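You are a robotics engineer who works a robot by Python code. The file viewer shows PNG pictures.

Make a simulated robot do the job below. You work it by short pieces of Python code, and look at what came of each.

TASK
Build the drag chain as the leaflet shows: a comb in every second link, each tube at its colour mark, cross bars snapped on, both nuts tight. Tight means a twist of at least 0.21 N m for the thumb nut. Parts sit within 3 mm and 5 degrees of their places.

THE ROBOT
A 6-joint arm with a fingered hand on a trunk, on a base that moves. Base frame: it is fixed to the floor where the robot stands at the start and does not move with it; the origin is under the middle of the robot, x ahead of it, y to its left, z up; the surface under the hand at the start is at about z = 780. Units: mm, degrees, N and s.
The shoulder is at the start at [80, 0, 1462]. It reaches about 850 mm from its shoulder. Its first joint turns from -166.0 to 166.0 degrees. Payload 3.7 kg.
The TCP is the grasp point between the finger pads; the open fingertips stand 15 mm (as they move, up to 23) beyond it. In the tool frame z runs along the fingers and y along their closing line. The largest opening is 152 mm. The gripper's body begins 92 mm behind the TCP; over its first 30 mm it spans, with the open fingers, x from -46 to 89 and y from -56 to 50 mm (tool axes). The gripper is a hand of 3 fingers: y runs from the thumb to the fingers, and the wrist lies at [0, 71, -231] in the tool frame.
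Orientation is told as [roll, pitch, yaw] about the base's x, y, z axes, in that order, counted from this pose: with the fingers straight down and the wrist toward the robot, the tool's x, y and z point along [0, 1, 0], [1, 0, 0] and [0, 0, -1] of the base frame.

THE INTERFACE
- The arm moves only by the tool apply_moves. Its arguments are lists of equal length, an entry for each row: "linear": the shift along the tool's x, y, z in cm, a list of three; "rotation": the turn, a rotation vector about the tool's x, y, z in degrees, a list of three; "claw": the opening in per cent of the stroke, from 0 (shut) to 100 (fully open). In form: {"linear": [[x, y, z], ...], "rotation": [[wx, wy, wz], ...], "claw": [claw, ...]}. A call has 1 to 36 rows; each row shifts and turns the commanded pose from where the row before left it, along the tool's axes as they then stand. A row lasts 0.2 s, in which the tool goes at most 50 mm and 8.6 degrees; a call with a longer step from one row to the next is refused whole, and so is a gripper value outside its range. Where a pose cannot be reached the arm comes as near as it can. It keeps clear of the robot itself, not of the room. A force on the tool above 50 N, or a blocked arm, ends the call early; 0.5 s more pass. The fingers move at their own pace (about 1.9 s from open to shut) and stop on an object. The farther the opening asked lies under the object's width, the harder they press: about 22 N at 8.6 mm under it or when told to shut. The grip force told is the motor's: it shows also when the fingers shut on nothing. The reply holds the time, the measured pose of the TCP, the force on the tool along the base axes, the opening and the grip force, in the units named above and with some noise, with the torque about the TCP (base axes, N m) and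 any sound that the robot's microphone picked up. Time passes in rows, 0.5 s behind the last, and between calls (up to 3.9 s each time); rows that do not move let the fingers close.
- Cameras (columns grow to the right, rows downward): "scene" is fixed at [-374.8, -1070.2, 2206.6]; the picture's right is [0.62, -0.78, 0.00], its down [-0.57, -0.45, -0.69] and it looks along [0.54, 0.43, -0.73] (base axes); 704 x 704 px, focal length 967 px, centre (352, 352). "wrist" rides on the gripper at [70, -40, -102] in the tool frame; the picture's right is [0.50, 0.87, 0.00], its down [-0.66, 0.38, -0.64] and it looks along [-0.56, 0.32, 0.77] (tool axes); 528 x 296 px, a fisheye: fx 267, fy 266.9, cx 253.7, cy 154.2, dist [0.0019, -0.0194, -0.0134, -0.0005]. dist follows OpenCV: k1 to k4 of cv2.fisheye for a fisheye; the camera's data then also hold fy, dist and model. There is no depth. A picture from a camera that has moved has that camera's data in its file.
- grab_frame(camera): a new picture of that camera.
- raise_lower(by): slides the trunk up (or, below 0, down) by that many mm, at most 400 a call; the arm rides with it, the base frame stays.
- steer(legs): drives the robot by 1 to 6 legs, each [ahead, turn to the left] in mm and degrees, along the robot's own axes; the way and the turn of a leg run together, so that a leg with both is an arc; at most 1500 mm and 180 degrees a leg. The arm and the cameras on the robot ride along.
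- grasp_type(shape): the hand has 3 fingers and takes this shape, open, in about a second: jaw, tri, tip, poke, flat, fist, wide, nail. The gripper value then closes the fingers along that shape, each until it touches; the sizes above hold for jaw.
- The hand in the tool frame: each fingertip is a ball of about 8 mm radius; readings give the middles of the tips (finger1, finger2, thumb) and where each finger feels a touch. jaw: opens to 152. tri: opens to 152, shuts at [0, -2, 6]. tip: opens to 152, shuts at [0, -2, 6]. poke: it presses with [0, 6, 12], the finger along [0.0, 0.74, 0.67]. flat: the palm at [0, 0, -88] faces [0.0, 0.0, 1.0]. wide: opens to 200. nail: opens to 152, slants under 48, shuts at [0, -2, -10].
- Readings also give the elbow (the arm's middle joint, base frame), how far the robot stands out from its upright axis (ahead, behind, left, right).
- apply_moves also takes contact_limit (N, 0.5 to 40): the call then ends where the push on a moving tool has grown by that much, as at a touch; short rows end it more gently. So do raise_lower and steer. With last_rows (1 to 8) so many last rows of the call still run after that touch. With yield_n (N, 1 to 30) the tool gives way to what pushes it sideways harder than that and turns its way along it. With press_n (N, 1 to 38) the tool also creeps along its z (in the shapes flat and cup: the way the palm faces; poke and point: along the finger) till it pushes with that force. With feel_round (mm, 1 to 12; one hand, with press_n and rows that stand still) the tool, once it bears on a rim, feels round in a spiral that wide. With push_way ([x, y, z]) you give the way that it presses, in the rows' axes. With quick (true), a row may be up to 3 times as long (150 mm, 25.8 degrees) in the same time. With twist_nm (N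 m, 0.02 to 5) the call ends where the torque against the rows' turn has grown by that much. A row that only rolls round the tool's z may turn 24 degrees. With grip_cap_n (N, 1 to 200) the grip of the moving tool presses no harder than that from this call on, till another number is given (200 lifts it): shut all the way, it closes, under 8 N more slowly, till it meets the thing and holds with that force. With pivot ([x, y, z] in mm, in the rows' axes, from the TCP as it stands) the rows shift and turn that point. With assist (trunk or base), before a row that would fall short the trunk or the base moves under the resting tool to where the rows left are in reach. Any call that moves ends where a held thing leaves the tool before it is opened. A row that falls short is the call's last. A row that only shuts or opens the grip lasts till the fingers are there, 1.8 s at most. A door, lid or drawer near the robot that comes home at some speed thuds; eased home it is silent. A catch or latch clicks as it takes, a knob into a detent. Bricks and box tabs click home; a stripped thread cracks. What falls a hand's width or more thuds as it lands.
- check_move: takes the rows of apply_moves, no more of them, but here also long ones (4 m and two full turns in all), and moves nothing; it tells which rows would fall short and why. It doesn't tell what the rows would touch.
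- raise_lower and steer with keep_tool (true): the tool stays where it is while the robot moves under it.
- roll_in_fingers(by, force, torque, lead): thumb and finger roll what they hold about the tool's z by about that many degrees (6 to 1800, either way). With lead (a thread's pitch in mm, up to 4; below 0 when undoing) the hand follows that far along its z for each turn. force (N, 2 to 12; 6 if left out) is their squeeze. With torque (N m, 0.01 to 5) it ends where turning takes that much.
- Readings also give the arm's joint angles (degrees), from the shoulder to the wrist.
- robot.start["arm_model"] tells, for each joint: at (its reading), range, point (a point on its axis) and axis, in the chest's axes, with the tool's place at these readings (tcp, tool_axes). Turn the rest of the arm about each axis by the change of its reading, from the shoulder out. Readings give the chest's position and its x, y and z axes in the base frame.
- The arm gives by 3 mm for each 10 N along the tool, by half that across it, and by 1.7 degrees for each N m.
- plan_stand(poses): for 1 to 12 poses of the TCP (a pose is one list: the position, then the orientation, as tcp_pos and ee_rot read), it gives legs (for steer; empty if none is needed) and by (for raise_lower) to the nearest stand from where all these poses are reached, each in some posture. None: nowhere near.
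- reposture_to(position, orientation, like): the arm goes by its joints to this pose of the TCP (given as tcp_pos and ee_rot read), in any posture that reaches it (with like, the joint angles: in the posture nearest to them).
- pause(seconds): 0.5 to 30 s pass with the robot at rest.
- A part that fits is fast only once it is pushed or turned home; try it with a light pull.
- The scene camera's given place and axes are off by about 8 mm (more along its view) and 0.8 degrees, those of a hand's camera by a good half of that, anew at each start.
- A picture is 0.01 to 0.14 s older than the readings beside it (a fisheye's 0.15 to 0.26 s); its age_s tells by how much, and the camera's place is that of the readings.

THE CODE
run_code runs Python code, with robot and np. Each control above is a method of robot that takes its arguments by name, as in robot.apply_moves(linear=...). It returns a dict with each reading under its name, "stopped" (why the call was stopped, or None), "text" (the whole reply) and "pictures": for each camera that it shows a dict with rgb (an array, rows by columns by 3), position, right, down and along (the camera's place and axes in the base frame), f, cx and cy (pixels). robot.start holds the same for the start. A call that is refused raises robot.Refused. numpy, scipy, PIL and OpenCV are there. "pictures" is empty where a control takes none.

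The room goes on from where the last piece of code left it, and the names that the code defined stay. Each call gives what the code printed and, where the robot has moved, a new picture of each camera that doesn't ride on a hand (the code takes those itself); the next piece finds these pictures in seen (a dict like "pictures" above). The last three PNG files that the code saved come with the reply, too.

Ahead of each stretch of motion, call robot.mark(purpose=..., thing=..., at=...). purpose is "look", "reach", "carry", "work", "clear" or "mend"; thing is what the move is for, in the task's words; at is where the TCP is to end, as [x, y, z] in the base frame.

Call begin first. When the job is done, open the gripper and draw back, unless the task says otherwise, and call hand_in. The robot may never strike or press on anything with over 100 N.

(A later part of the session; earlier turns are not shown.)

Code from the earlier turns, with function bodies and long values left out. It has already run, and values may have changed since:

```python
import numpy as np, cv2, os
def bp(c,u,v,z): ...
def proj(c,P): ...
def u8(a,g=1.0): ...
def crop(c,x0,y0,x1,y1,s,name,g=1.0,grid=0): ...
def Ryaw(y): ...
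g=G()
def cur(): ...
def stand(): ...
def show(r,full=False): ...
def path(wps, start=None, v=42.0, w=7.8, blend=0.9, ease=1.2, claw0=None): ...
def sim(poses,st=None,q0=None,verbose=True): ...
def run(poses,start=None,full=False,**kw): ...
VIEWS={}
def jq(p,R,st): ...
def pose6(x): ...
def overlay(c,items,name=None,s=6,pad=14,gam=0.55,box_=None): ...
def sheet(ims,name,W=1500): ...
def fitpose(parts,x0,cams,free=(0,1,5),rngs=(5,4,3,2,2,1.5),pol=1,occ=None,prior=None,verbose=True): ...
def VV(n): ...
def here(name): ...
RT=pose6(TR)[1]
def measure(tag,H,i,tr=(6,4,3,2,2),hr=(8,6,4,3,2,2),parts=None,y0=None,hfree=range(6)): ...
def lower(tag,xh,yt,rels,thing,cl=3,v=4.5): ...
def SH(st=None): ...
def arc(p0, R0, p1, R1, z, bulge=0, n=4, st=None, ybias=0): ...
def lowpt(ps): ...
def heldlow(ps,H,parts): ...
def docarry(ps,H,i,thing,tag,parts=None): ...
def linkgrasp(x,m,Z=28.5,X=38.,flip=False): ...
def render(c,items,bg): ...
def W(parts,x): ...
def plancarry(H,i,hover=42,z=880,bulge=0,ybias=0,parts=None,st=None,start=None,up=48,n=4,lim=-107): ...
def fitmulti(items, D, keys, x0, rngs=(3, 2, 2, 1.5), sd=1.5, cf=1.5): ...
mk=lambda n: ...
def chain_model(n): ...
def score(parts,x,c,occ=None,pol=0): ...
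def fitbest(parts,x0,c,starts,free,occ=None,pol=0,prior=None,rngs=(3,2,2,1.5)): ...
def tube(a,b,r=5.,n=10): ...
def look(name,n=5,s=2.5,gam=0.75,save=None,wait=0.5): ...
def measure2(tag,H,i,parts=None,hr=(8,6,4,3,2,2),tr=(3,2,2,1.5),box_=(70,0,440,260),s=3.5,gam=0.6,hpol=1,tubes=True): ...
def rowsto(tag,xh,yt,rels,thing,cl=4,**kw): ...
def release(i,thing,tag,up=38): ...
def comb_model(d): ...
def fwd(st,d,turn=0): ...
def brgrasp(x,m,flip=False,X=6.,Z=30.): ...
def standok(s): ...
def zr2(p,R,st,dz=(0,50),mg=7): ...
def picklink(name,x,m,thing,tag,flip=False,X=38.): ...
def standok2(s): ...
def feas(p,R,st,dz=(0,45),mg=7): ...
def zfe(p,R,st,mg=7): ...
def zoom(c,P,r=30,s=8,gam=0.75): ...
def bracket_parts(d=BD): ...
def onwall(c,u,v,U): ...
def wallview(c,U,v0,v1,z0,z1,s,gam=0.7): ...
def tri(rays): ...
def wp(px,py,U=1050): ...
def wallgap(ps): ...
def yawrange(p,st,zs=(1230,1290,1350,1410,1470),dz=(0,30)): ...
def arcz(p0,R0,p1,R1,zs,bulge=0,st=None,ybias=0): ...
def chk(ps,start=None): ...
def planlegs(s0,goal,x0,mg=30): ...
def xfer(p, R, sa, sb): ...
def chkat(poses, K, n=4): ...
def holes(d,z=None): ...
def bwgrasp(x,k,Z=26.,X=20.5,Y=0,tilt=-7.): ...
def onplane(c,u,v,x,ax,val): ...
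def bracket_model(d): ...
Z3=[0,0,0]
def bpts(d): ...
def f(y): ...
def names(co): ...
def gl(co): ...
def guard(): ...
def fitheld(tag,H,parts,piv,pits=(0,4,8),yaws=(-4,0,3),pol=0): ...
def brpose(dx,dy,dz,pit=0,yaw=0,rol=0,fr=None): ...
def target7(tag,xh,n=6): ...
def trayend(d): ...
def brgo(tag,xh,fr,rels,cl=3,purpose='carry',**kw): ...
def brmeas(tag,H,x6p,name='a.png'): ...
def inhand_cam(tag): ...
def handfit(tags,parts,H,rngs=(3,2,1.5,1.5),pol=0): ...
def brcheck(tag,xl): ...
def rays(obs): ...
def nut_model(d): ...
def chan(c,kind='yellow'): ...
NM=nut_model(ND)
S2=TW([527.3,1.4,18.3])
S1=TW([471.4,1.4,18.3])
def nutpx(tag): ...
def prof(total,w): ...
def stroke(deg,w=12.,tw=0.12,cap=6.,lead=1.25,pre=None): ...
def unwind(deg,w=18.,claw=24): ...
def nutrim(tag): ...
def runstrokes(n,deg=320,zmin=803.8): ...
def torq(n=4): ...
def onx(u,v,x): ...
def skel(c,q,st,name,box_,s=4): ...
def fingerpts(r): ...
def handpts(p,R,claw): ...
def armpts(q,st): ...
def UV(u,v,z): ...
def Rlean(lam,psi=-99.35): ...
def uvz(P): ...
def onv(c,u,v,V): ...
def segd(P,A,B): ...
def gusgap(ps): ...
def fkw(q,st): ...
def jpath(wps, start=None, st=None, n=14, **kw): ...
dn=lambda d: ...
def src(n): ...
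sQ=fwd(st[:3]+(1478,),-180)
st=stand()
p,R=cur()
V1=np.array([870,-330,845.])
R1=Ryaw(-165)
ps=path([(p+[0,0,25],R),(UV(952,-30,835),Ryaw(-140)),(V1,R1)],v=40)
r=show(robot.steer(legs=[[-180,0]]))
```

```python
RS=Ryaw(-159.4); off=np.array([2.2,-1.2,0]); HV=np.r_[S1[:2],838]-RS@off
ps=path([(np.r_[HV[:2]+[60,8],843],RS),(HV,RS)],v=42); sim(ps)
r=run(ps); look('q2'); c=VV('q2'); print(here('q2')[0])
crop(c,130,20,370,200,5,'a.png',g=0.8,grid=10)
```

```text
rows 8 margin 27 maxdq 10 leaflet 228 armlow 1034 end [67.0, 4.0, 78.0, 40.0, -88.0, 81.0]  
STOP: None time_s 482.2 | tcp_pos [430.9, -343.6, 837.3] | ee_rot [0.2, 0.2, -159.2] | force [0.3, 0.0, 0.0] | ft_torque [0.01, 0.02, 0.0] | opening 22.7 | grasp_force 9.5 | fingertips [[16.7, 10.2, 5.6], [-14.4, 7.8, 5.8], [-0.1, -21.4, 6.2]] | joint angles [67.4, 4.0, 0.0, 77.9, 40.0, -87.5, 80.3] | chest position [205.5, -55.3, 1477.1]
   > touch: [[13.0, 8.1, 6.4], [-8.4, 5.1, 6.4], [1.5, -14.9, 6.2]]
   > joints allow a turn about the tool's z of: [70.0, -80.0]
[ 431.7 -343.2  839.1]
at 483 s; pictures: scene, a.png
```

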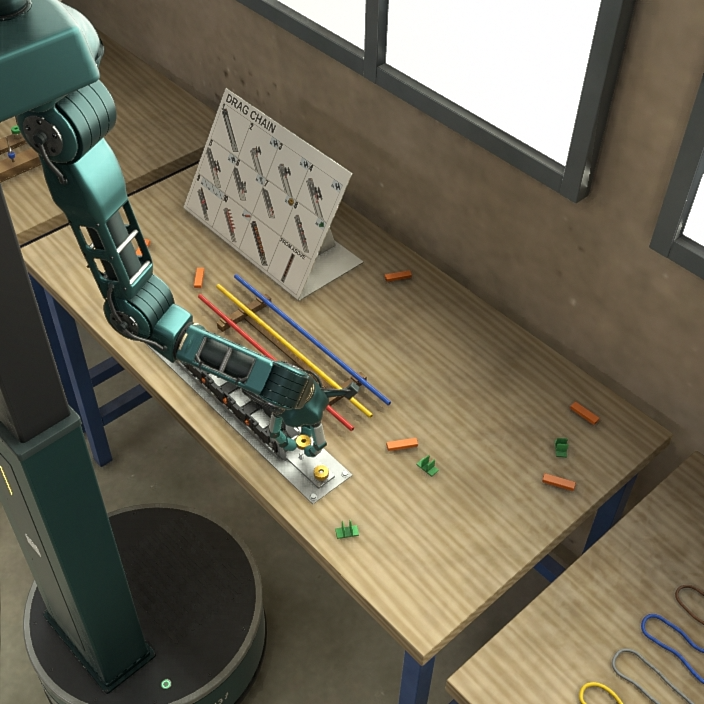

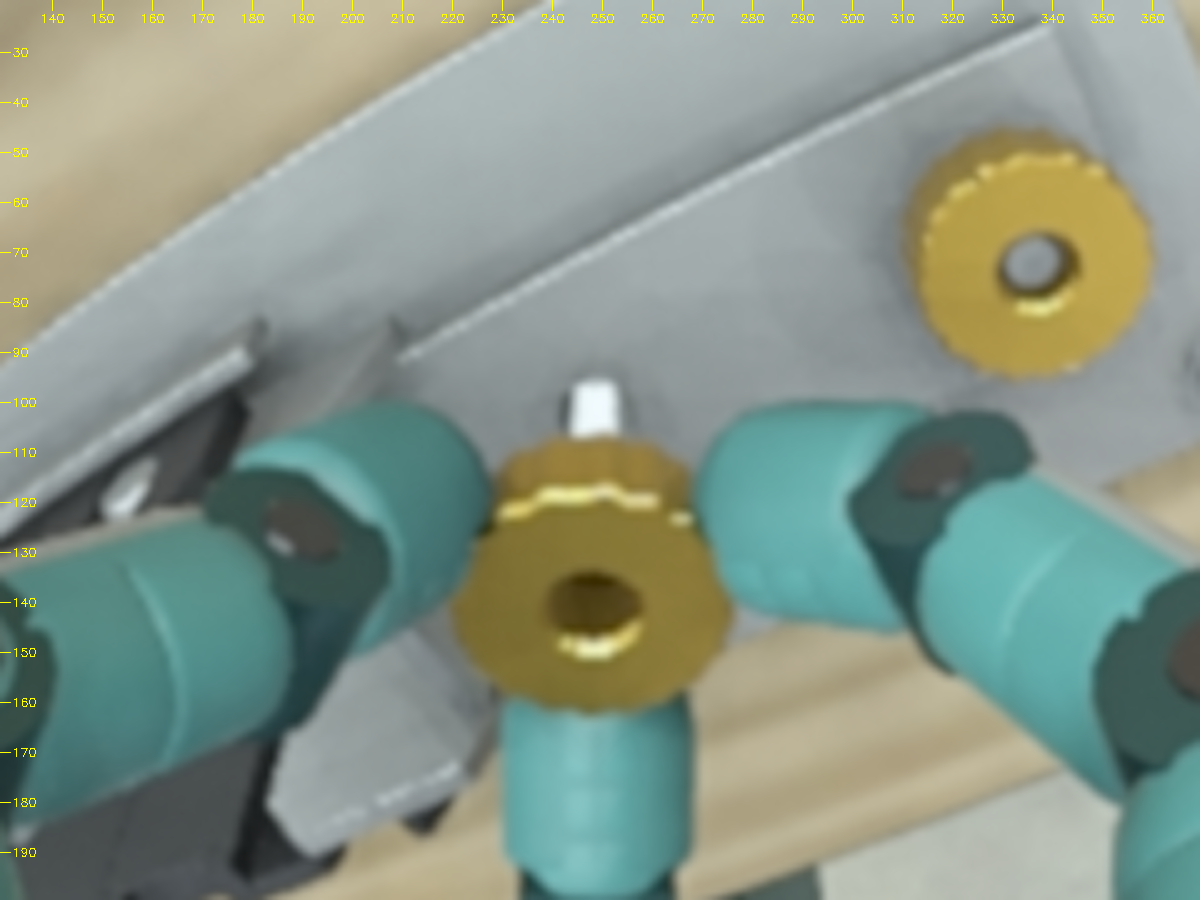

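```python
c=VV('q2'); p,R=here('q2')
A=bp(c,337.4,73.6,802.8); print('nut1',A,'-> stud1',A-RT[:,0]*56.0)
print('stud foot near edge',bp(c,248.6,95.8,787.1))
cam=np.array(c['position']); d=cam[:2]-S1[:2]; d/=np.linalg.norm(d); print('stud centre from foot',bp(c,248.6,95.8,787.1)[:2]-d*3.9)
for dz in (1.5,2.2,3): print('nut hole',dz,bp(c,248.6,142.2,p[2]-dz))
print(S1,S2,np.linalg.norm(S1-S2))
x=fitpose(NM,np.r_[p-[0,0,17.3],0,0,0],[chan(c)],free=(0,1,2),rngs=(4,3,2,2),pol=-1)
x1=fitpose(NM,np.r_[A[:2],787.8,0,0,0],[chan(c)],free=(0,1),rngs=(4,3,2,2),pol=-1); print(x1[:3]-RT[:,0]*56.0)
print('o6:',inhand_cam('o6')['position'],[bp(inhand_cam('o6'),248.9,141.3,z).round(1) for z in (1.5,2.2,3)],[bp(inhand_cam('q2'),248.6,142.2,z).round(1) for z in (1.5,2.2,3)])
overlay(c,[(NM,pose6(x)),(NM,pose6(x1))],'a.png',s=7,gam=0.8)
```

```text
nut1 [ 419.3 -397.3  802.8] -> stud1 [ 428.5 -342.   802.8]
stud foot near edge [ 432.7 -343.1  787.1]
stud centre from foot [ 429.8 -340.5]
nut hole 1.5 [ 433.5 -344.8  837.6]
nut hole 2.2 [ 433.1 -344.5  836.9]
nut hole 3 [ 432.7 -344.   836.1]
[ 431.1 -342.6  800.8] [ 422.  -397.7  800.8] 55.89999999999993
fit [431.56, -342.56, 823.23, 0.0, 0.0, 0.0] n 57 med 0.29 in 0.70
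fit [416.78, -396.85, 787.8, 0.0, 0.0, 0.0] n 72 med 0.55 in 0.61
[ 425.9 -341.6  787.8]
o6: [ 72.1 -38.9 -99.8] [array([ 2.7, -1.2,  1.5]), array([ 2.2, -1. ,  2.2]), array([ 1.7, -0.7,  3. ])] [array([ 2.2, -1.1,  1.5]), array([ 1.7, -0.8,  2.2]), array([ 1.1, -0.5,  3. ])]
at 483 s; pictures: a.png
```

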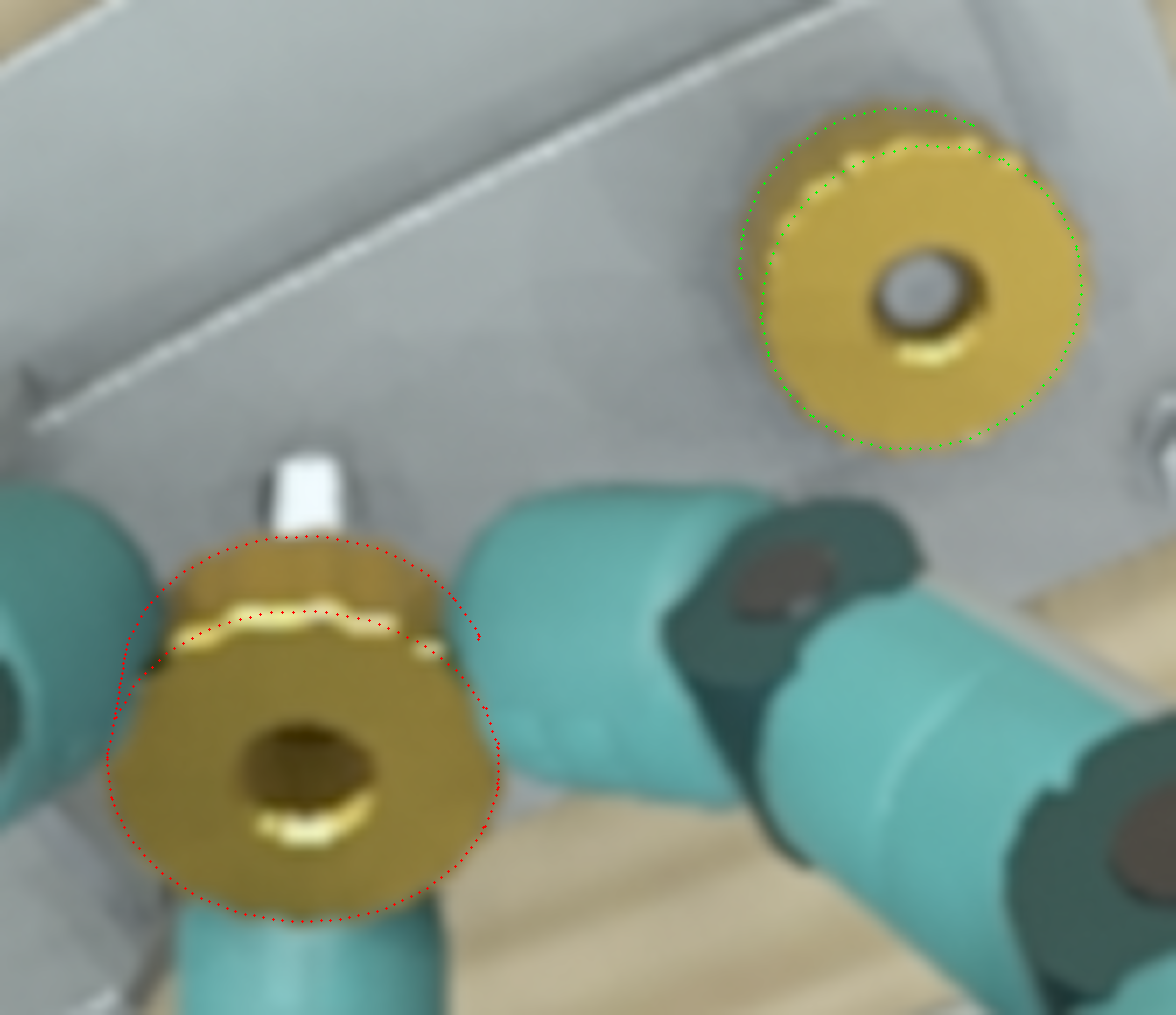

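```python
s0=(np.r_[here('q2')[0][:2],838.2],here('q2')[1]); T=np.r_[s0[0][:2]+[-3.4,3.1],0]
ps=path([(T+[0,0,826],RS),(T+[0,0,820],RS)],start=s0,v=9,blend=0.5)+[(T+[0,0,z],RS,0.) for z in (817.5,815,812.5,810.5,809,807.5)]
robot.mark(purpose='carry',thing='thumb nut',at=(T+[0,0,809.5]).round(1).tolist())
r=run(ps,start=s0,contact_limit=3); look('q3'); print(here('q3')[0]); crop(VV('q3'),130,40,390,220,5,'a.png',g=0.8,grid=10)
```

```text
STOP: stopped in row 10: the force on the tool changed by as much as was asked; the commanded pose now lies on the row's line, as far along as the tool got time_s 485.4 | tcp_pos [426.2, -339.8, 809.2] | ee_rot [0.1, 0.1, -159.3] | force [2.2, -1.5, 0.5] | ft_torque [-0.04, 0.03, 0.03] | opening 23.8 | grasp_force 9.9 | fingertips [[16.7, 10.2, 5.6], [-14.4, 7.8, 5.8], [-0.1, -21.4, 6.2]] | joint angles [68.0, 4.9, 0.0, 70.4, 40.2, -82.7, 75.6] | chest position [205.9, -55.8, 1477.1]
   > touch: [[12.5, 7.2, 5.5], [-8.1, 5.6, 5.6], [0.8, -14.7, 5.8]]
   > joints allow a turn about the tool's z of: [80.0, -270.0]
   > stopped in row 10: the force on the tool changed by as much as was asked; the commanded pose now lies on the row's line, as far along as the tool got
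[ 427.7 -339.8  810.2]
at 486 s; pictures: scene, a.png
```

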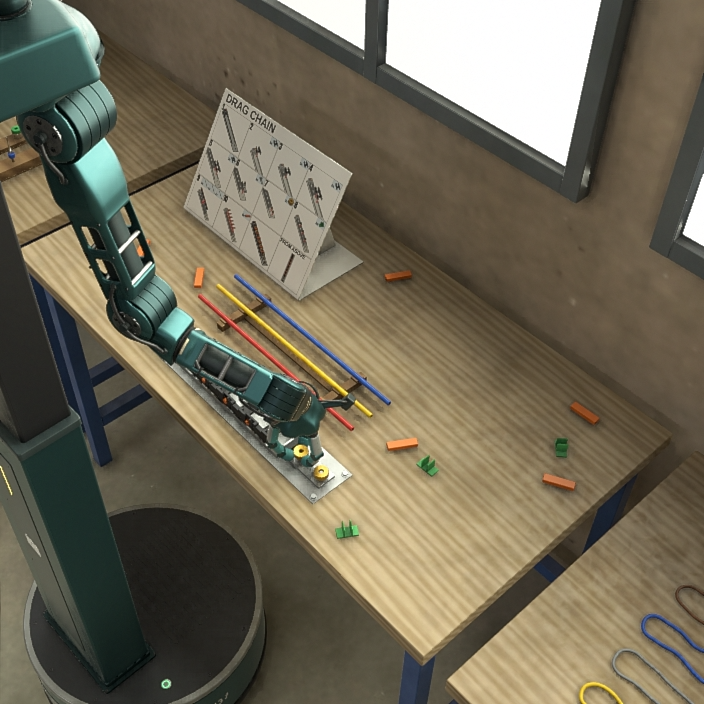

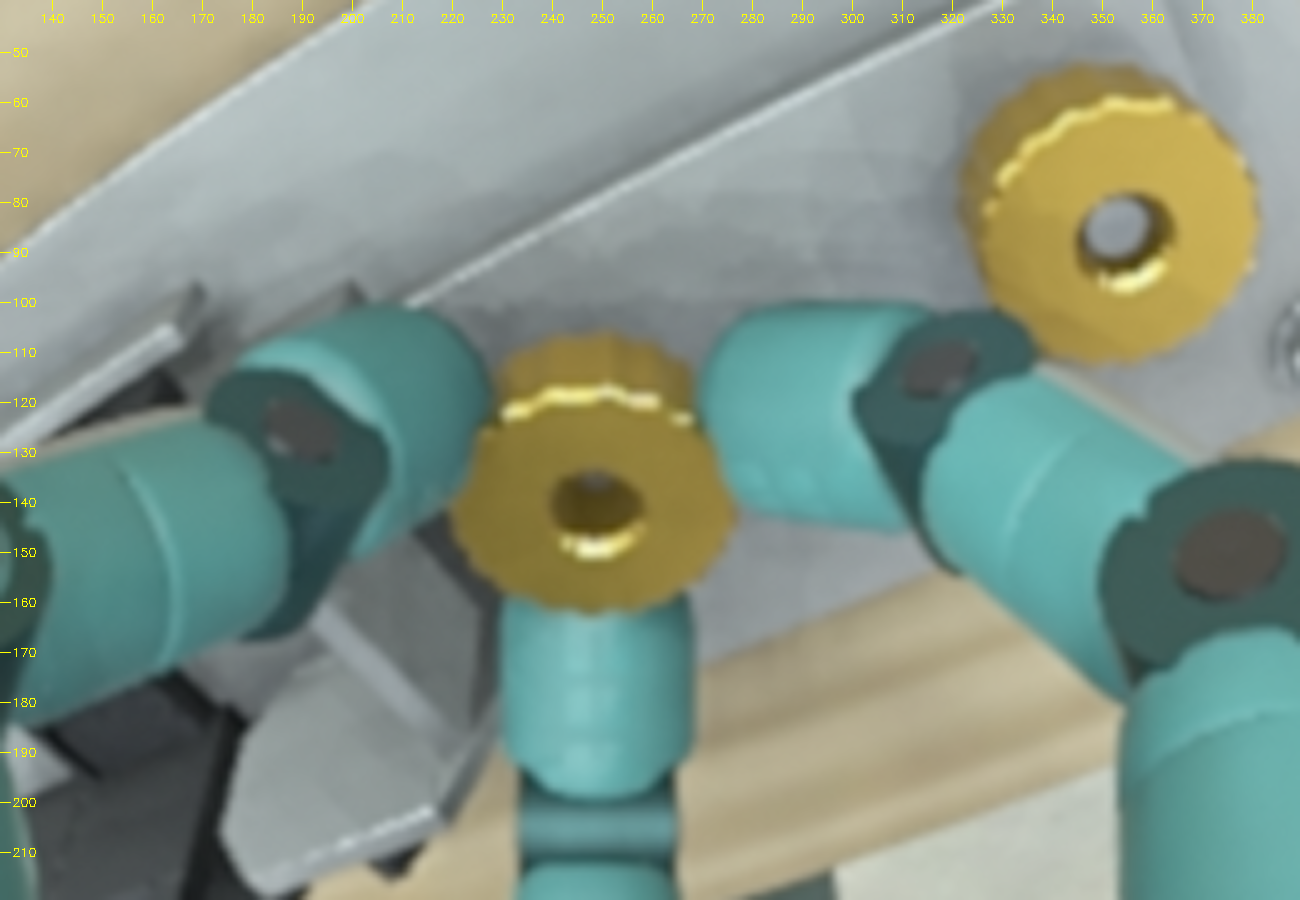

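```python
robot.mark(purpose='work',thing='thumb nut',at=[429.4,-341.4,822.5])
lin=[[0,0,0],[0.1,-0.06,-0.8],[0.1,-0.06,-0.8],[0,0,0],[0,0,0.2]]; cl=[20,20,20,4,4]
r=show(robot.apply_moves(linear=lin,rotation=[Z3]*5,claw=cl,grip_cap_n=14)); g.claw=4
look('q4',wait=0); print(here('q4')[0]); crop(VV('q4'),150,50,390,220,5,'a.png',g=0.8,grid=10)
```

```text
STOP: None time_s 488.9 | tcp_pos [427.5, -340.6, 825.4] | ee_rot [0.1, 0.1, -159.3] | force [0.4, 0.2, 3.2] | ft_torque [0.02, 0.04, -0.01] | opening 11.7 | grasp_force 14.0 | fingertips [[13.2, 7.7, 5.5], [-10.5, 6.1, 6.6], [-0.5, -14.6, 5.8]] | joint angles [67.8, 4.2, 0.0, 74.8, 39.9, -85.5, 78.2] | chest position [205.4, -55.2, 1477.1]
   > touch: [[13.3, 2.7, 15.6], [-10.4, 5.8, 15.0], [4.1, -16.1, 14.9]]
   > joints allow a turn about the tool's z of: [80.0, -270.0]
[ 429.3 -341.5  825.4]
at 489 s; pictures: scene, a.png
```

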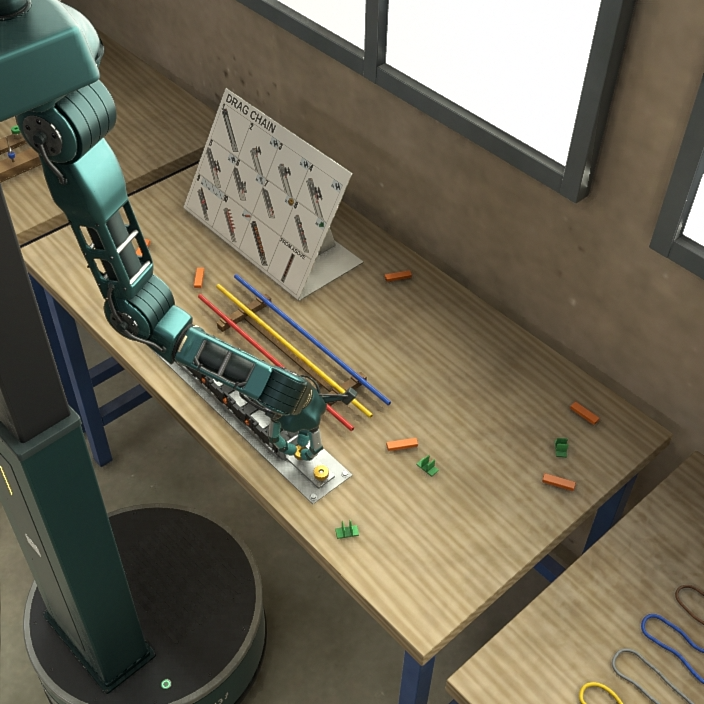

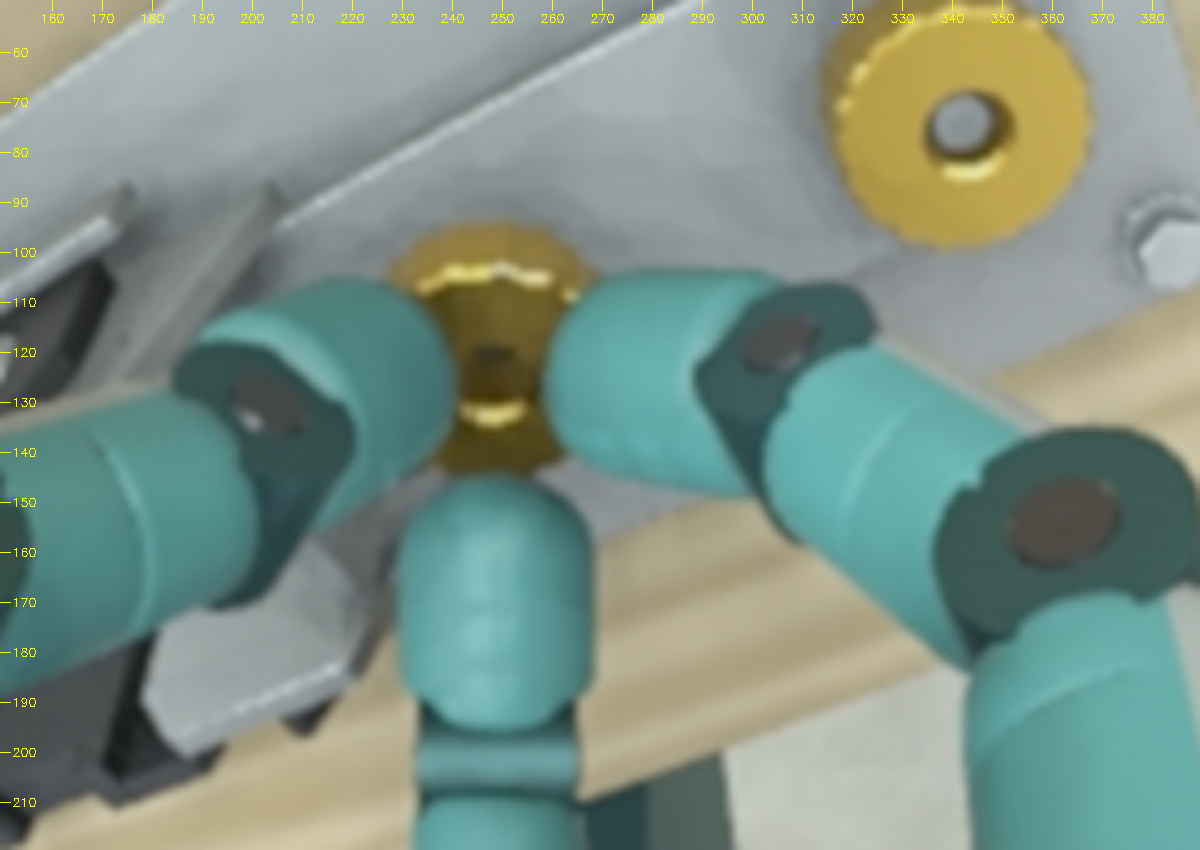

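```python
ch=inhand_cam('q4'); print(proj(ch,[0,0,15.3]),bp(ch,248.3,126.5,15.3))
def topstroke(deg,w=16.,F=10,tw=None):
    a=prof(deg,w); kw=dict(twist_nm=tw) if tw else {}
    r=robot.apply_moves(linear=[Z3]*(len(a)+1),rotation=[Z3]+[[0,0,float(x)] for x in a],claw=[g.claw]*(len(a)+1),press_n=F,**kw); return show(r)
print([(y,int(feas(cur()[0],Ryaw(y),stand(),dz=(0,)))) for y in (-220,-225,-230,-235,-240,100,105,110,115)])
r=topstroke(70); look('q5',wait=0)
sheet([zoom(VV(k),np.array(here(k)[0])-[0,0,15],r=40,s=8,gam=0.7) for k in ('q4','q5')],'a.png')
```

```text
[248.8 129.7] [ 1.7 -1.2 15.3]
[(-220, 32), (-225, 24), (-230, 15), (-235, 6), (-240, -3), (100, 24), (105, 15), (110, 6), (115, -3)]
STOP: None time_s 490.8 | tcp_pos [428.5, -343.0, 824.1] | ee_rot [0.1, 0.1, 130.9] | force [-0.8, -1.8, 7.6] | ft_torque [-0.07, 0.0, 0.03] | opening 10.2 | grasp_force 10.8 | fingertips [[11.2, 6.8, 6.0], [2.2, -0.2, -0.8], [0.0, -13.4, 6.8]] | joint angles [58.4, -7.0, 0.0, 86.7, 16.5, -42.2, 154.3] | chest position [203.3, -54.6, 1476.8]
   > touch: [[9.2, 3.7, 12.4], -, [0.9, -12.5, 12.2]]
   > joints allow a turn about the tool's z of: [10.0, -340.0]
at 491 s; pictures: scene, a.png
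```

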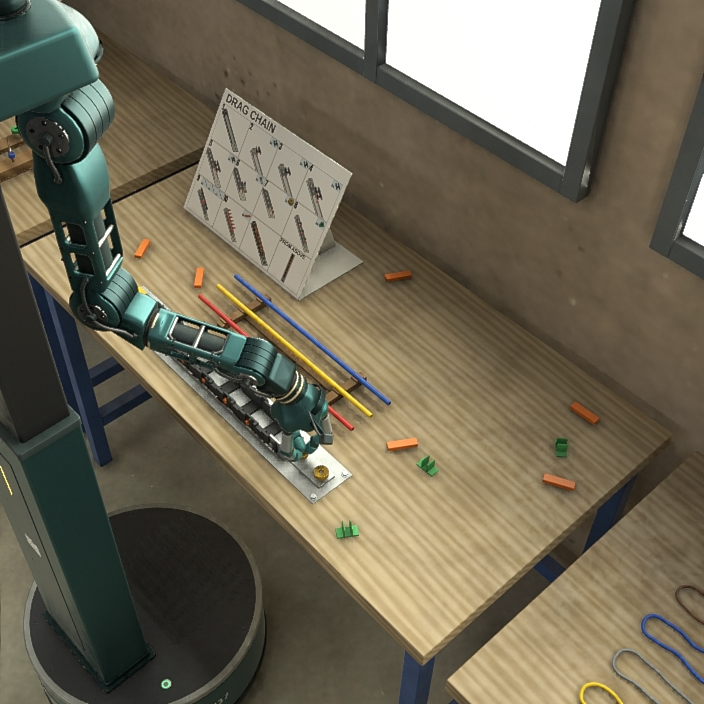

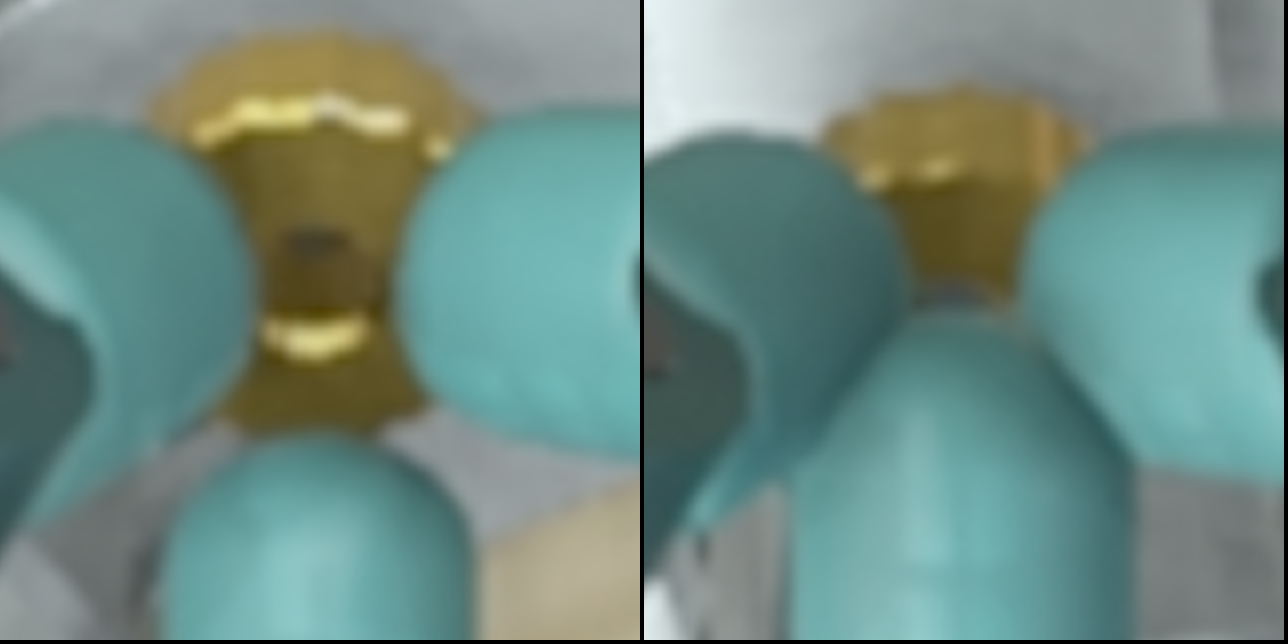

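```python
def topback(deg,w=20.,up=6.,down=3.,claw=5,first=None,side=(0,0)):
    a=prof(-deg,w); n=len(a); lin=[[0,0,-up/10]]+[Z3]*n; lin[-1]=[side[0]/10,side[1]/10,down/10]; cl=[first or claw]+[first or claw]*2+[claw]*(n-2); g.claw=claw
    return show(robot.apply_moves(linear=lin,rotation=[Z3]+[[0,0,float(x)] for x in a],claw=cl))
r=topback(334,first=12); look('q6',wait=0); print(here('q6')[0]); crop(VV('q6'),190,70,310,180,8,'a.png',g=0.8,grid=10)
```

```text
Traceback (most recent call last):
  File "code197", line 4, in <module>
    r=topback(334,first=12); look('q6',wait=0); print(here('q6')[0]); crop(VV('q6'),190,70,310,180,8,'a.png',g=0.8,grid=10)
  File "code197", line 3, in topback
    return show(robot.apply_moves(linear=lin,rotation=[Z3]+[[0,0,float(x)] for x in a],claw=cl))
                ~~~~~~~~~~~~~~~~~^^^^^^^^^^^^^^^^^^^^^^^^^^^^^^^^^^^^^^^^^^^^^^^^^^^^^^^^^^^^^^
Refused: row 19 steps farther than a row can; nothing moved
at 491 s; pictures: scene
```

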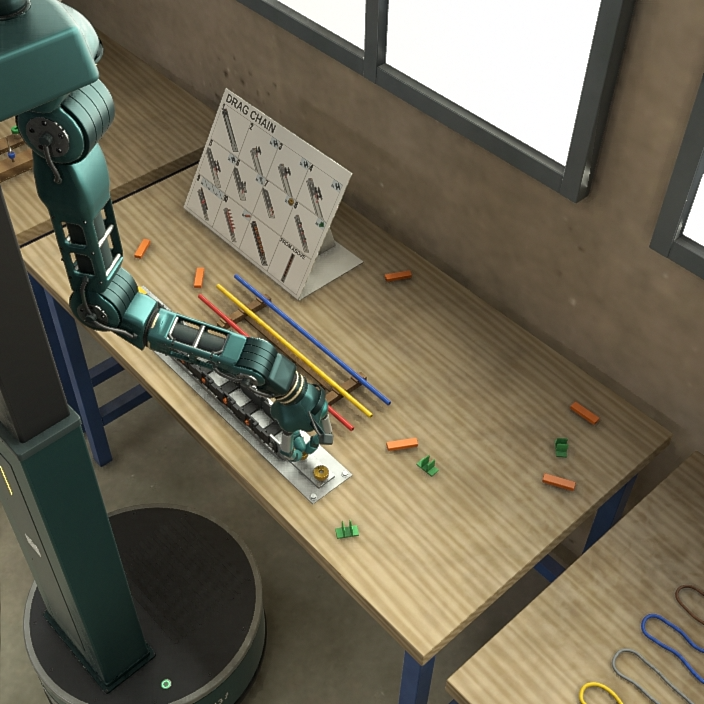

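```python
def topback(deg,w=20.,up=7.,down=2.5,claw=5,first=None,side=(0,0)):
    a=prof(-deg,w); n=len(a); lin=[[0,0,-up/10]]+[Z3]*n+[[side[0]/10,side[1]/10,down/10]]; cl=[first or claw]*3+[claw]*(n-1); g.claw=claw
    return show(robot.apply_moves(linear=lin,rotation=[Z3]+[[0,0,float(x)] for x in a]+[Z3],claw=cl))
r=topback(334,first=12); look('q6',wait=0); print(here('q6')[0]); crop(VV('q6'),190,70,310,180,8,'a.png',g=0.8,grid=10)
```

```text
STOP: None time_s 495.2 | tcp_pos [429.1, -343.2, 824.8] | ee_rot [0.0, 0.0, 104.9] | force [-0.8, -0.8, 2.3] | ft_torque [-0.01, -0.01, -0.01] | opening 7.4 | grasp_force 0.0 | fingertips [[10.4, 6.1, 6.3], [-11.3, 6.2, 5.9], [-0.7, -12.0, 5.7]] | joint angles [50.7, -7.2, 0.0, 87.5, -15.8, -42.7, -155.5] | chest position [203.8, -55.0, 1476.8]
   > touch: [[8.8, 5.3, 15.9], [-9.2, 4.6, 16.6], -]
   > joints allow a turn about the tool's z of: [340.0, 0.0]
[ 430.8 -341.7  825.4]
at 495 s; pictures: scene, a.png
```

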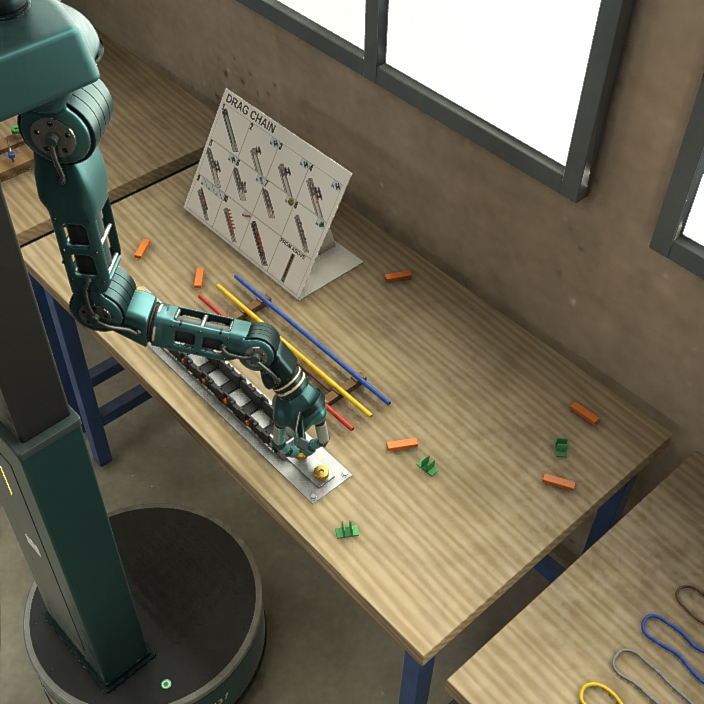

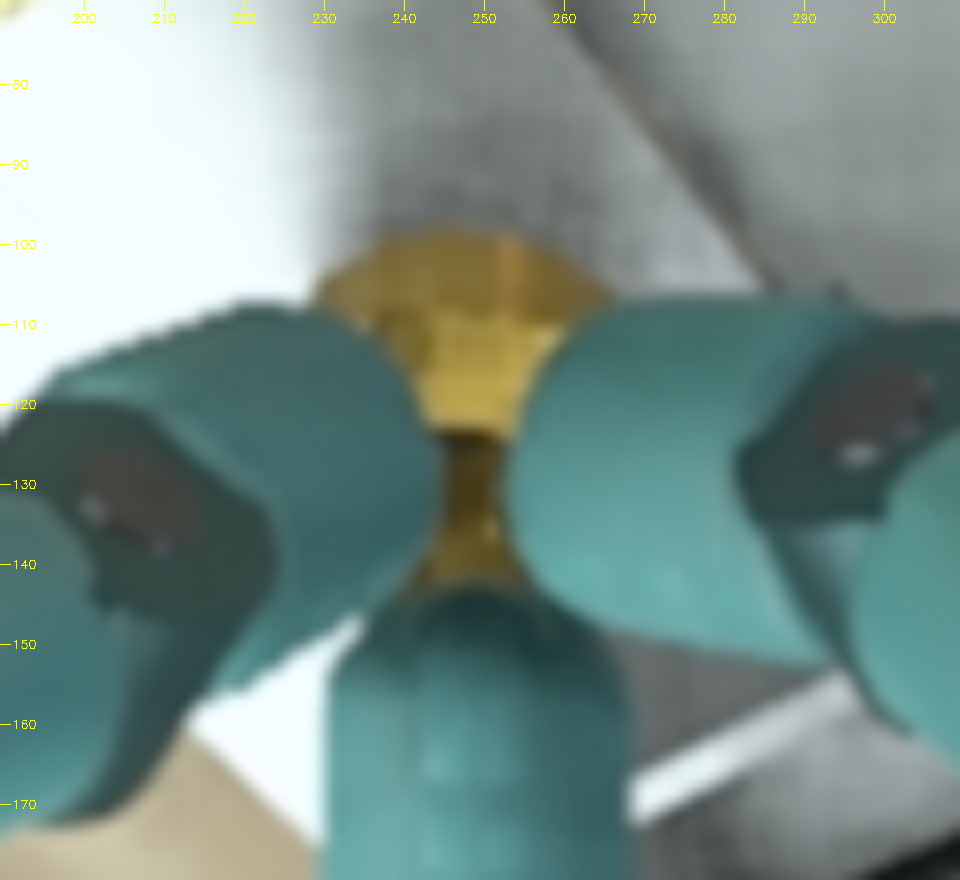

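```python
r=topstroke(334,w=18); look('q7',wait=0); print(here('q7')[0]); crop(VV('q7'),190,70,310,180,8,'a.png',g=0.8,grid=10)
```

```text
STOP: None time_s 499.9 | tcp_pos [428.2, -341.8, 823.9] | ee_rot [-0.1, 0.4, 130.7] | force [1.5, -0.6, 12.1] | ft_torque [0.07, -0.06, 0.0] | opening 6.3 | grasp_force 0.1 | fingertips [[12.4, 7.0, 5.9], [-9.6, 6.3, 7.1], [0.7, -13.4, 7.0]] | joint angles [58.3, -7.1, 0.0, 87.1, 16.3, -42.1, 154.9] | chest position [203.7, -53.8, 1478.2]
   > touch: [[9.0, 7.8, 15.9], [-7.9, 6.7, 15.7], [2.4, -13.7, 15.9]]
   > joints allow a turn about the tool's z of: [0.0, -340.0]
[ 429.6 -340.9  824.4]
at 500 s; pictures: scene, a.png
```

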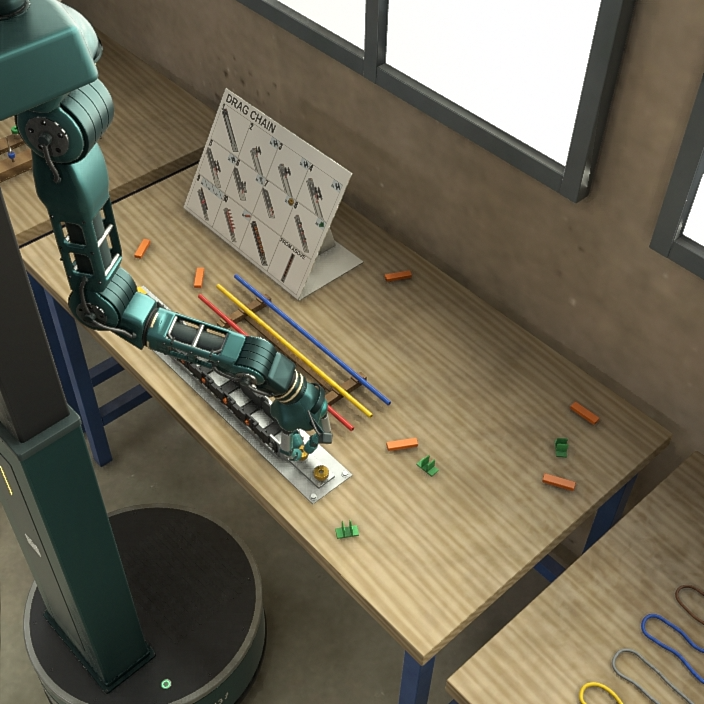

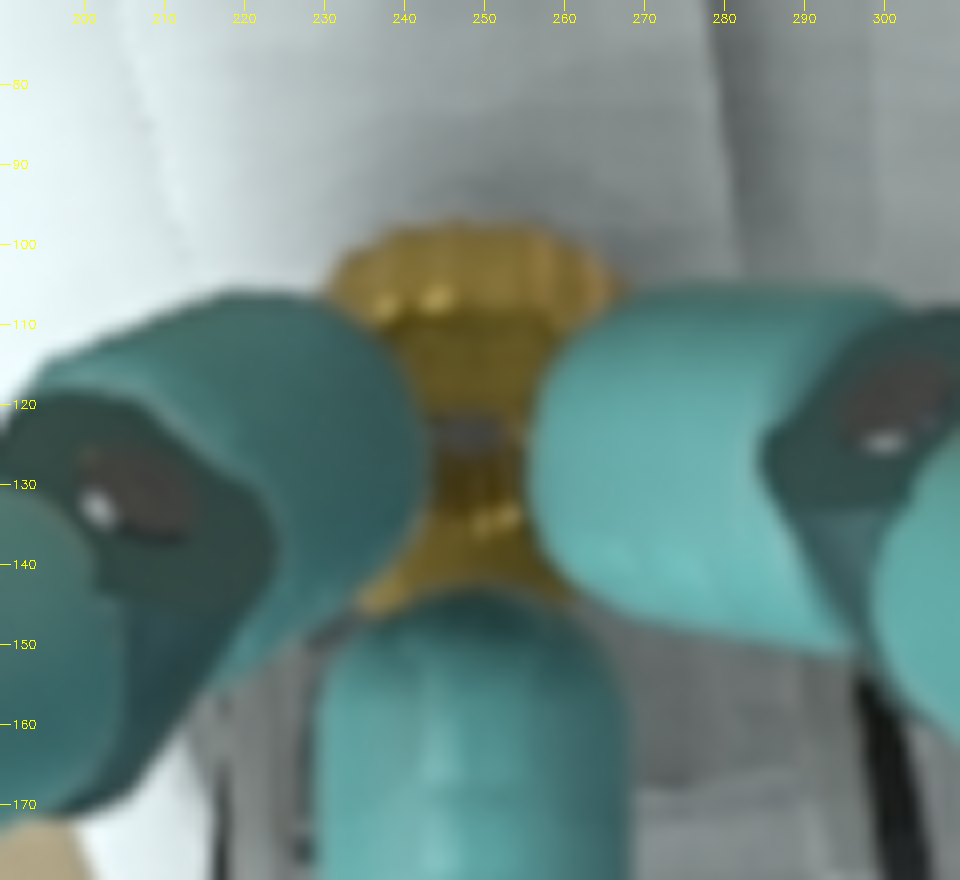

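```python
ims=[]
for k in ('q8','q9'):
    r=topback(334,up=8,down=4.5); assert not r['stopped']
    r=topstroke(334,w=18); assert not r['stopped']
    look(k,wait=0); print(here(k)[0])
def patchim(k,x0=215,y0=85,x1=285,y1=160,s=7,gam=0.7):
    return np.ascontiguousarray(u8(cv2.resize(VIEWS[k]['rgb'][y0:y1,x0:x1].astype(np.float32),None,fx=s,fy=s,interpolation=cv2.INTER_CUBIC),gam))
sheet([patchim(k) for k in ('q7','q8','q9')],'a.png')
```

```text
STOP: None time_s 504.3 | tcp_pos [428.3, -341.7, 825.7] | ee_rot [0.3, -0.1, 104.8] | force [-1.1, 1.0, 3.3] | ft_torque [0.07, 0.01, 0.0] | opening 7.7 | grasp_force 0.0 | fingertips [[11.7, 6.3, 6.0], [-11.4, 6.1, 5.1], [-0.2, -11.8, 6.2]] | joint angles [50.6, -7.2, 0.0, 87.3, -16.2, -42.6, -155.0] | chest position [203.4, -54.8, 1477.3]
   > touch: [[10.3, 5.4, 16.3], [-10.7, 4.3, 16.0], -]
   > joints allow a turn about the tool's z of: [340.0, 0.0]
STOP: None time_s 509.2 | tcp_pos [428.8, -341.5, 822.4] | ee_rot [-0.1, 0.2, 130.7] | force [1.6, 0.4, 9.2] | ft_torque [0.06, 0.04, 0.01] | opening 7.8 | grasp_force 0.0 | fingertips [[10.4, 5.9, 6.5], [-9.5, 6.4, 6.2], [0.0, -12.4, 7.0]] | joint angles [58.3, -7.1, 0.0, 86.7, 16.3, -41.8, 154.8] | chest position [205.0, -55.4, 1476.4]
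   > touch: [[8.4, 4.9, 15.2], [-7.2, 6.0, 14.9], [-1.0, -13.6, 16.7]]
   > joints allow a turn about the tool's z of: [10.0, -340.0]
[ 430.1 -341.8  823. ]
STOP: None time_s 513.9 | tcp_pos [427.8, -340.8, 822.1] | ee_rot [0.4, 0.0, 104.8] | force [1.5, -0.4, 2.1] | ft_torque [-0.04, 0.03, 0.05] | opening 9.2 | grasp_force 0.1 | fingertips [[10.9, 7.8, 6.3], [-9.5, 6.4, 6.2], [-0.4, -12.4, 5.7]] | joint angles [50.6, -7.2, 0.0, 86.9, -16.4, -42.1, -154.8] | chest position [205.2, -55.9, 1476.4]
   > touch: [[11.3, 2.3, 14.8], -, [-0.7, -12.9, 14.1]]
   > joints allow a turn about the tool's z of: [340.0, 0.0]
STOP: None time_s 518.6 | tcp_pos [428.6, -340.8, 823.4] | ee_rot [0.0, 0.2, 130.9] | force [1.4, 0.2, 6.1] | ft_torque [-0.04, -0.1, 0.01] | opening 7.7 | grasp_force 0.1 | fingertips [[10.3, 6.2, 6.5], [-11.4, 5.5, 6.2], [0.0, -12.4, 6.1]] | joint angles [58.2, -7.2, 0.0, 86.7, 16.3, -41.8, 154.7] | chest position [205.1, -55.5, 1476.3]
   > touch: [-, -, [1.0, -14.5, 16.5]]
   > joints allow a turn about the tool's z of: [10.0, -340.0]
[ 430.8 -342.3  822.2]
at 519 s; pictures: scene, a.png
```

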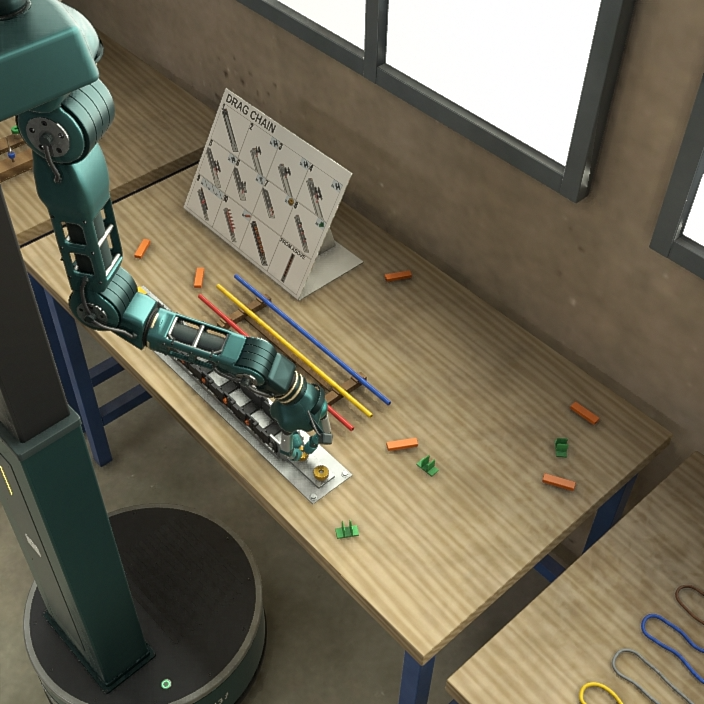

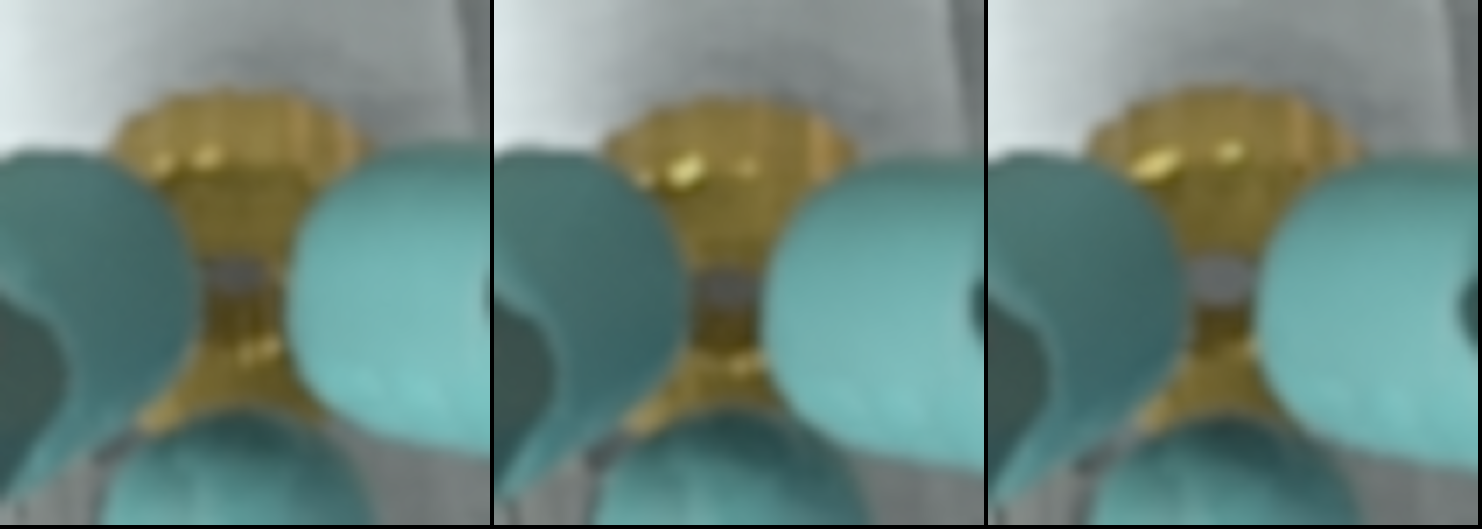

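```python
r=topback(334,up=8,down=4.5); assert not r['stopped']
r=topstroke(334,w=17,F=14,tw=0.1); look('q10',wait=0); print(here('q10')[0])
sheet([patchim(k) for k in ('q8','q9','q10')],'a.png')
```

```text
STOP: None time_s 522.9 | tcp_pos [428.0, -340.7, 823.4] | ee_rot [0.1, -0.2, 104.8] | force [0.3, -0.7, 0.1] | ft_torque [0.02, 0.03, 0.0] | opening 8.1 | grasp_force 0.1 | fingertips [[10.3, 6.2, 6.5], [-11.4, 5.5, 6.2], [0.0, -12.4, 6.1]] | joint angles [50.8, -7.3, 0.0, 87.1, -15.9, -42.2, -155.4] | chest position [205.0, -55.4, 1477.2]
   > joints allow a turn about the tool's z of: [340.0, 0.0]
STOP: None time_s 527.8 | tcp_pos [429.1, -344.2, 820.5] | ee_rot [-0.4, 0.4, 130.8] | force [0.7, 2.0, 15.5] | ft_torque [0.17, -0.01, 0.02] | opening 7.5 | grasp_force 0.1 | fingertips [[9.7, 5.1, 6.1], [-11.4, 5.5, 6.2], [0.0, -13.7, 6.2]] | joint angles [58.7, -6.8, 0.0, 85.8, 17.2, -41.3, 153.9] | chest position [202.6, -54.1, 1478.7]
   > touch: [[7.3, 4.9, 15.7], [-8.6, 6.9, 14.4], [0.9, -13.7, 15.6]]
   > joints allow a turn about the tool's z of: [10.0, -340.0]
[ 429.4 -343.1  820.4]
at 528 s; pictures: scene, a.png
```

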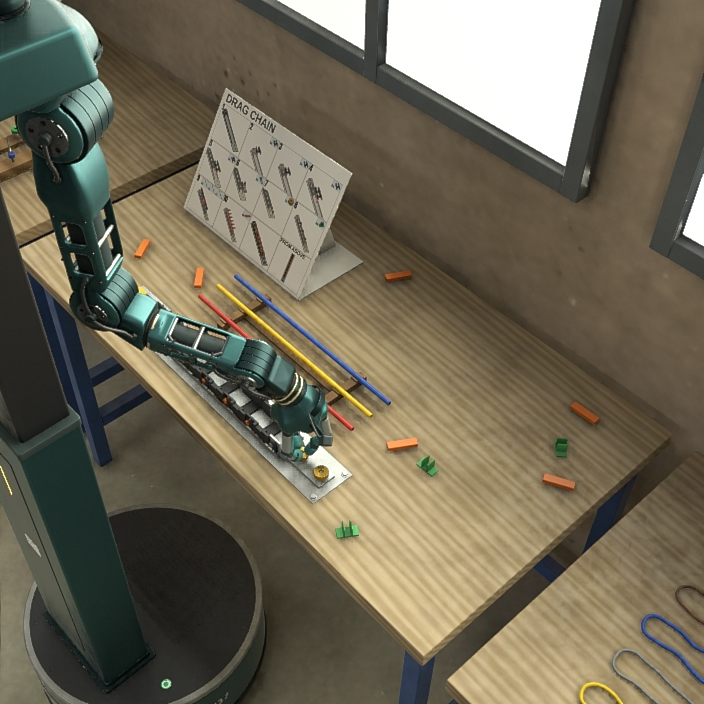

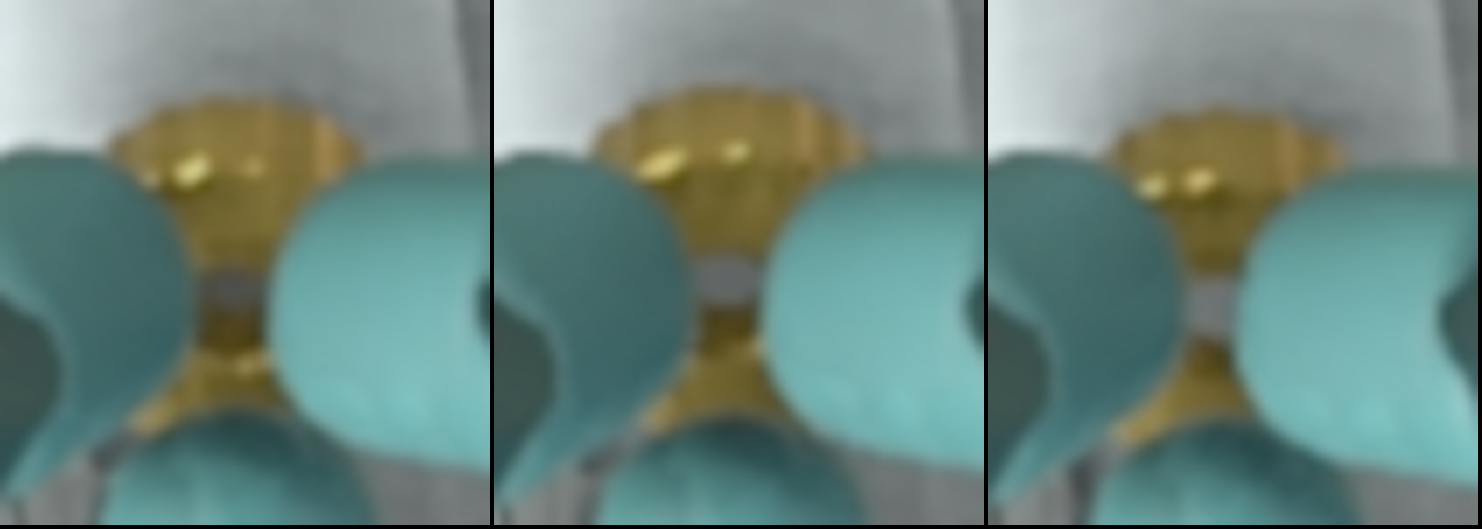

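```python
r=topback(334,up=8.5,down=4.5,side=(-0.5,0.5)); assert not r['stopped']
r=topstroke(334,w=15,F=14,tw=0.09); look('q11',wait=0); print(here('q11')[0])
sheet([patchim(k) for k in ('q9','q10','q11')]+[patchim(k,215,100,285,175) for k in ('n9','n10')],'a.png')
```

```text
STOP: None time_s 532.2 | tcp_pos [429.5, -340.5, 821.2] | ee_rot [0.1, 0.2, 105.2] | force [0.7, -0.3, 5.5] | ft_torque [0.03, -0.02, -0.02] | opening 9.2 | grasp_force 0.1 | fingertips [[11.9, 5.6, 5.9], [-9.8, 6.0, 6.5], [-0.1, -12.0, 6.1]] | joint angles [50.7, -7.2, 0.0, 86.3, -16.1, -41.3, -155.3] | chest position [203.7, -54.2, 1478.0]
   > touch: [[9.9, 4.5, 15.2], [-9.1, 6.2, 14.6], -]
   > joints allow a turn about the tool's z of: [340.0, 0.0]
STOP: stopped in row 19: the torque grew by the amount asked; the commanded pose is now the measured one time_s 536.8 | tcp_pos [430.8, -344.7, 820.4] | ee_rot [0.6, -0.2, -139.6] | force [0.6, 0.1, 5.1] | ft_torque [0.03, 0.09, -0.01] | opening 7.7 | grasp_force 0.1 | fingertips [[8.9, 5.3, 4.8], [-12.4, 7.3, 7.3], [0.3, -9.7, 4.9]] | joint angles [66.4, 9.2, 0.0, 67.6, 36.0, -94.4, 62.4] | chest position [204.5, -55.1, 1478.2]
   > touch: [-, [-13.4, 5.2, 16.3], -]
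   > joints allow a turn about the tool's z of: [90.0, -250.0]
   > stopped in row 19: the torque grew by the amount asked; the commanded pose is now the measured one
[ 431.9 -345.6  821.5]
at 537 s; pictures: scene, a.png
```

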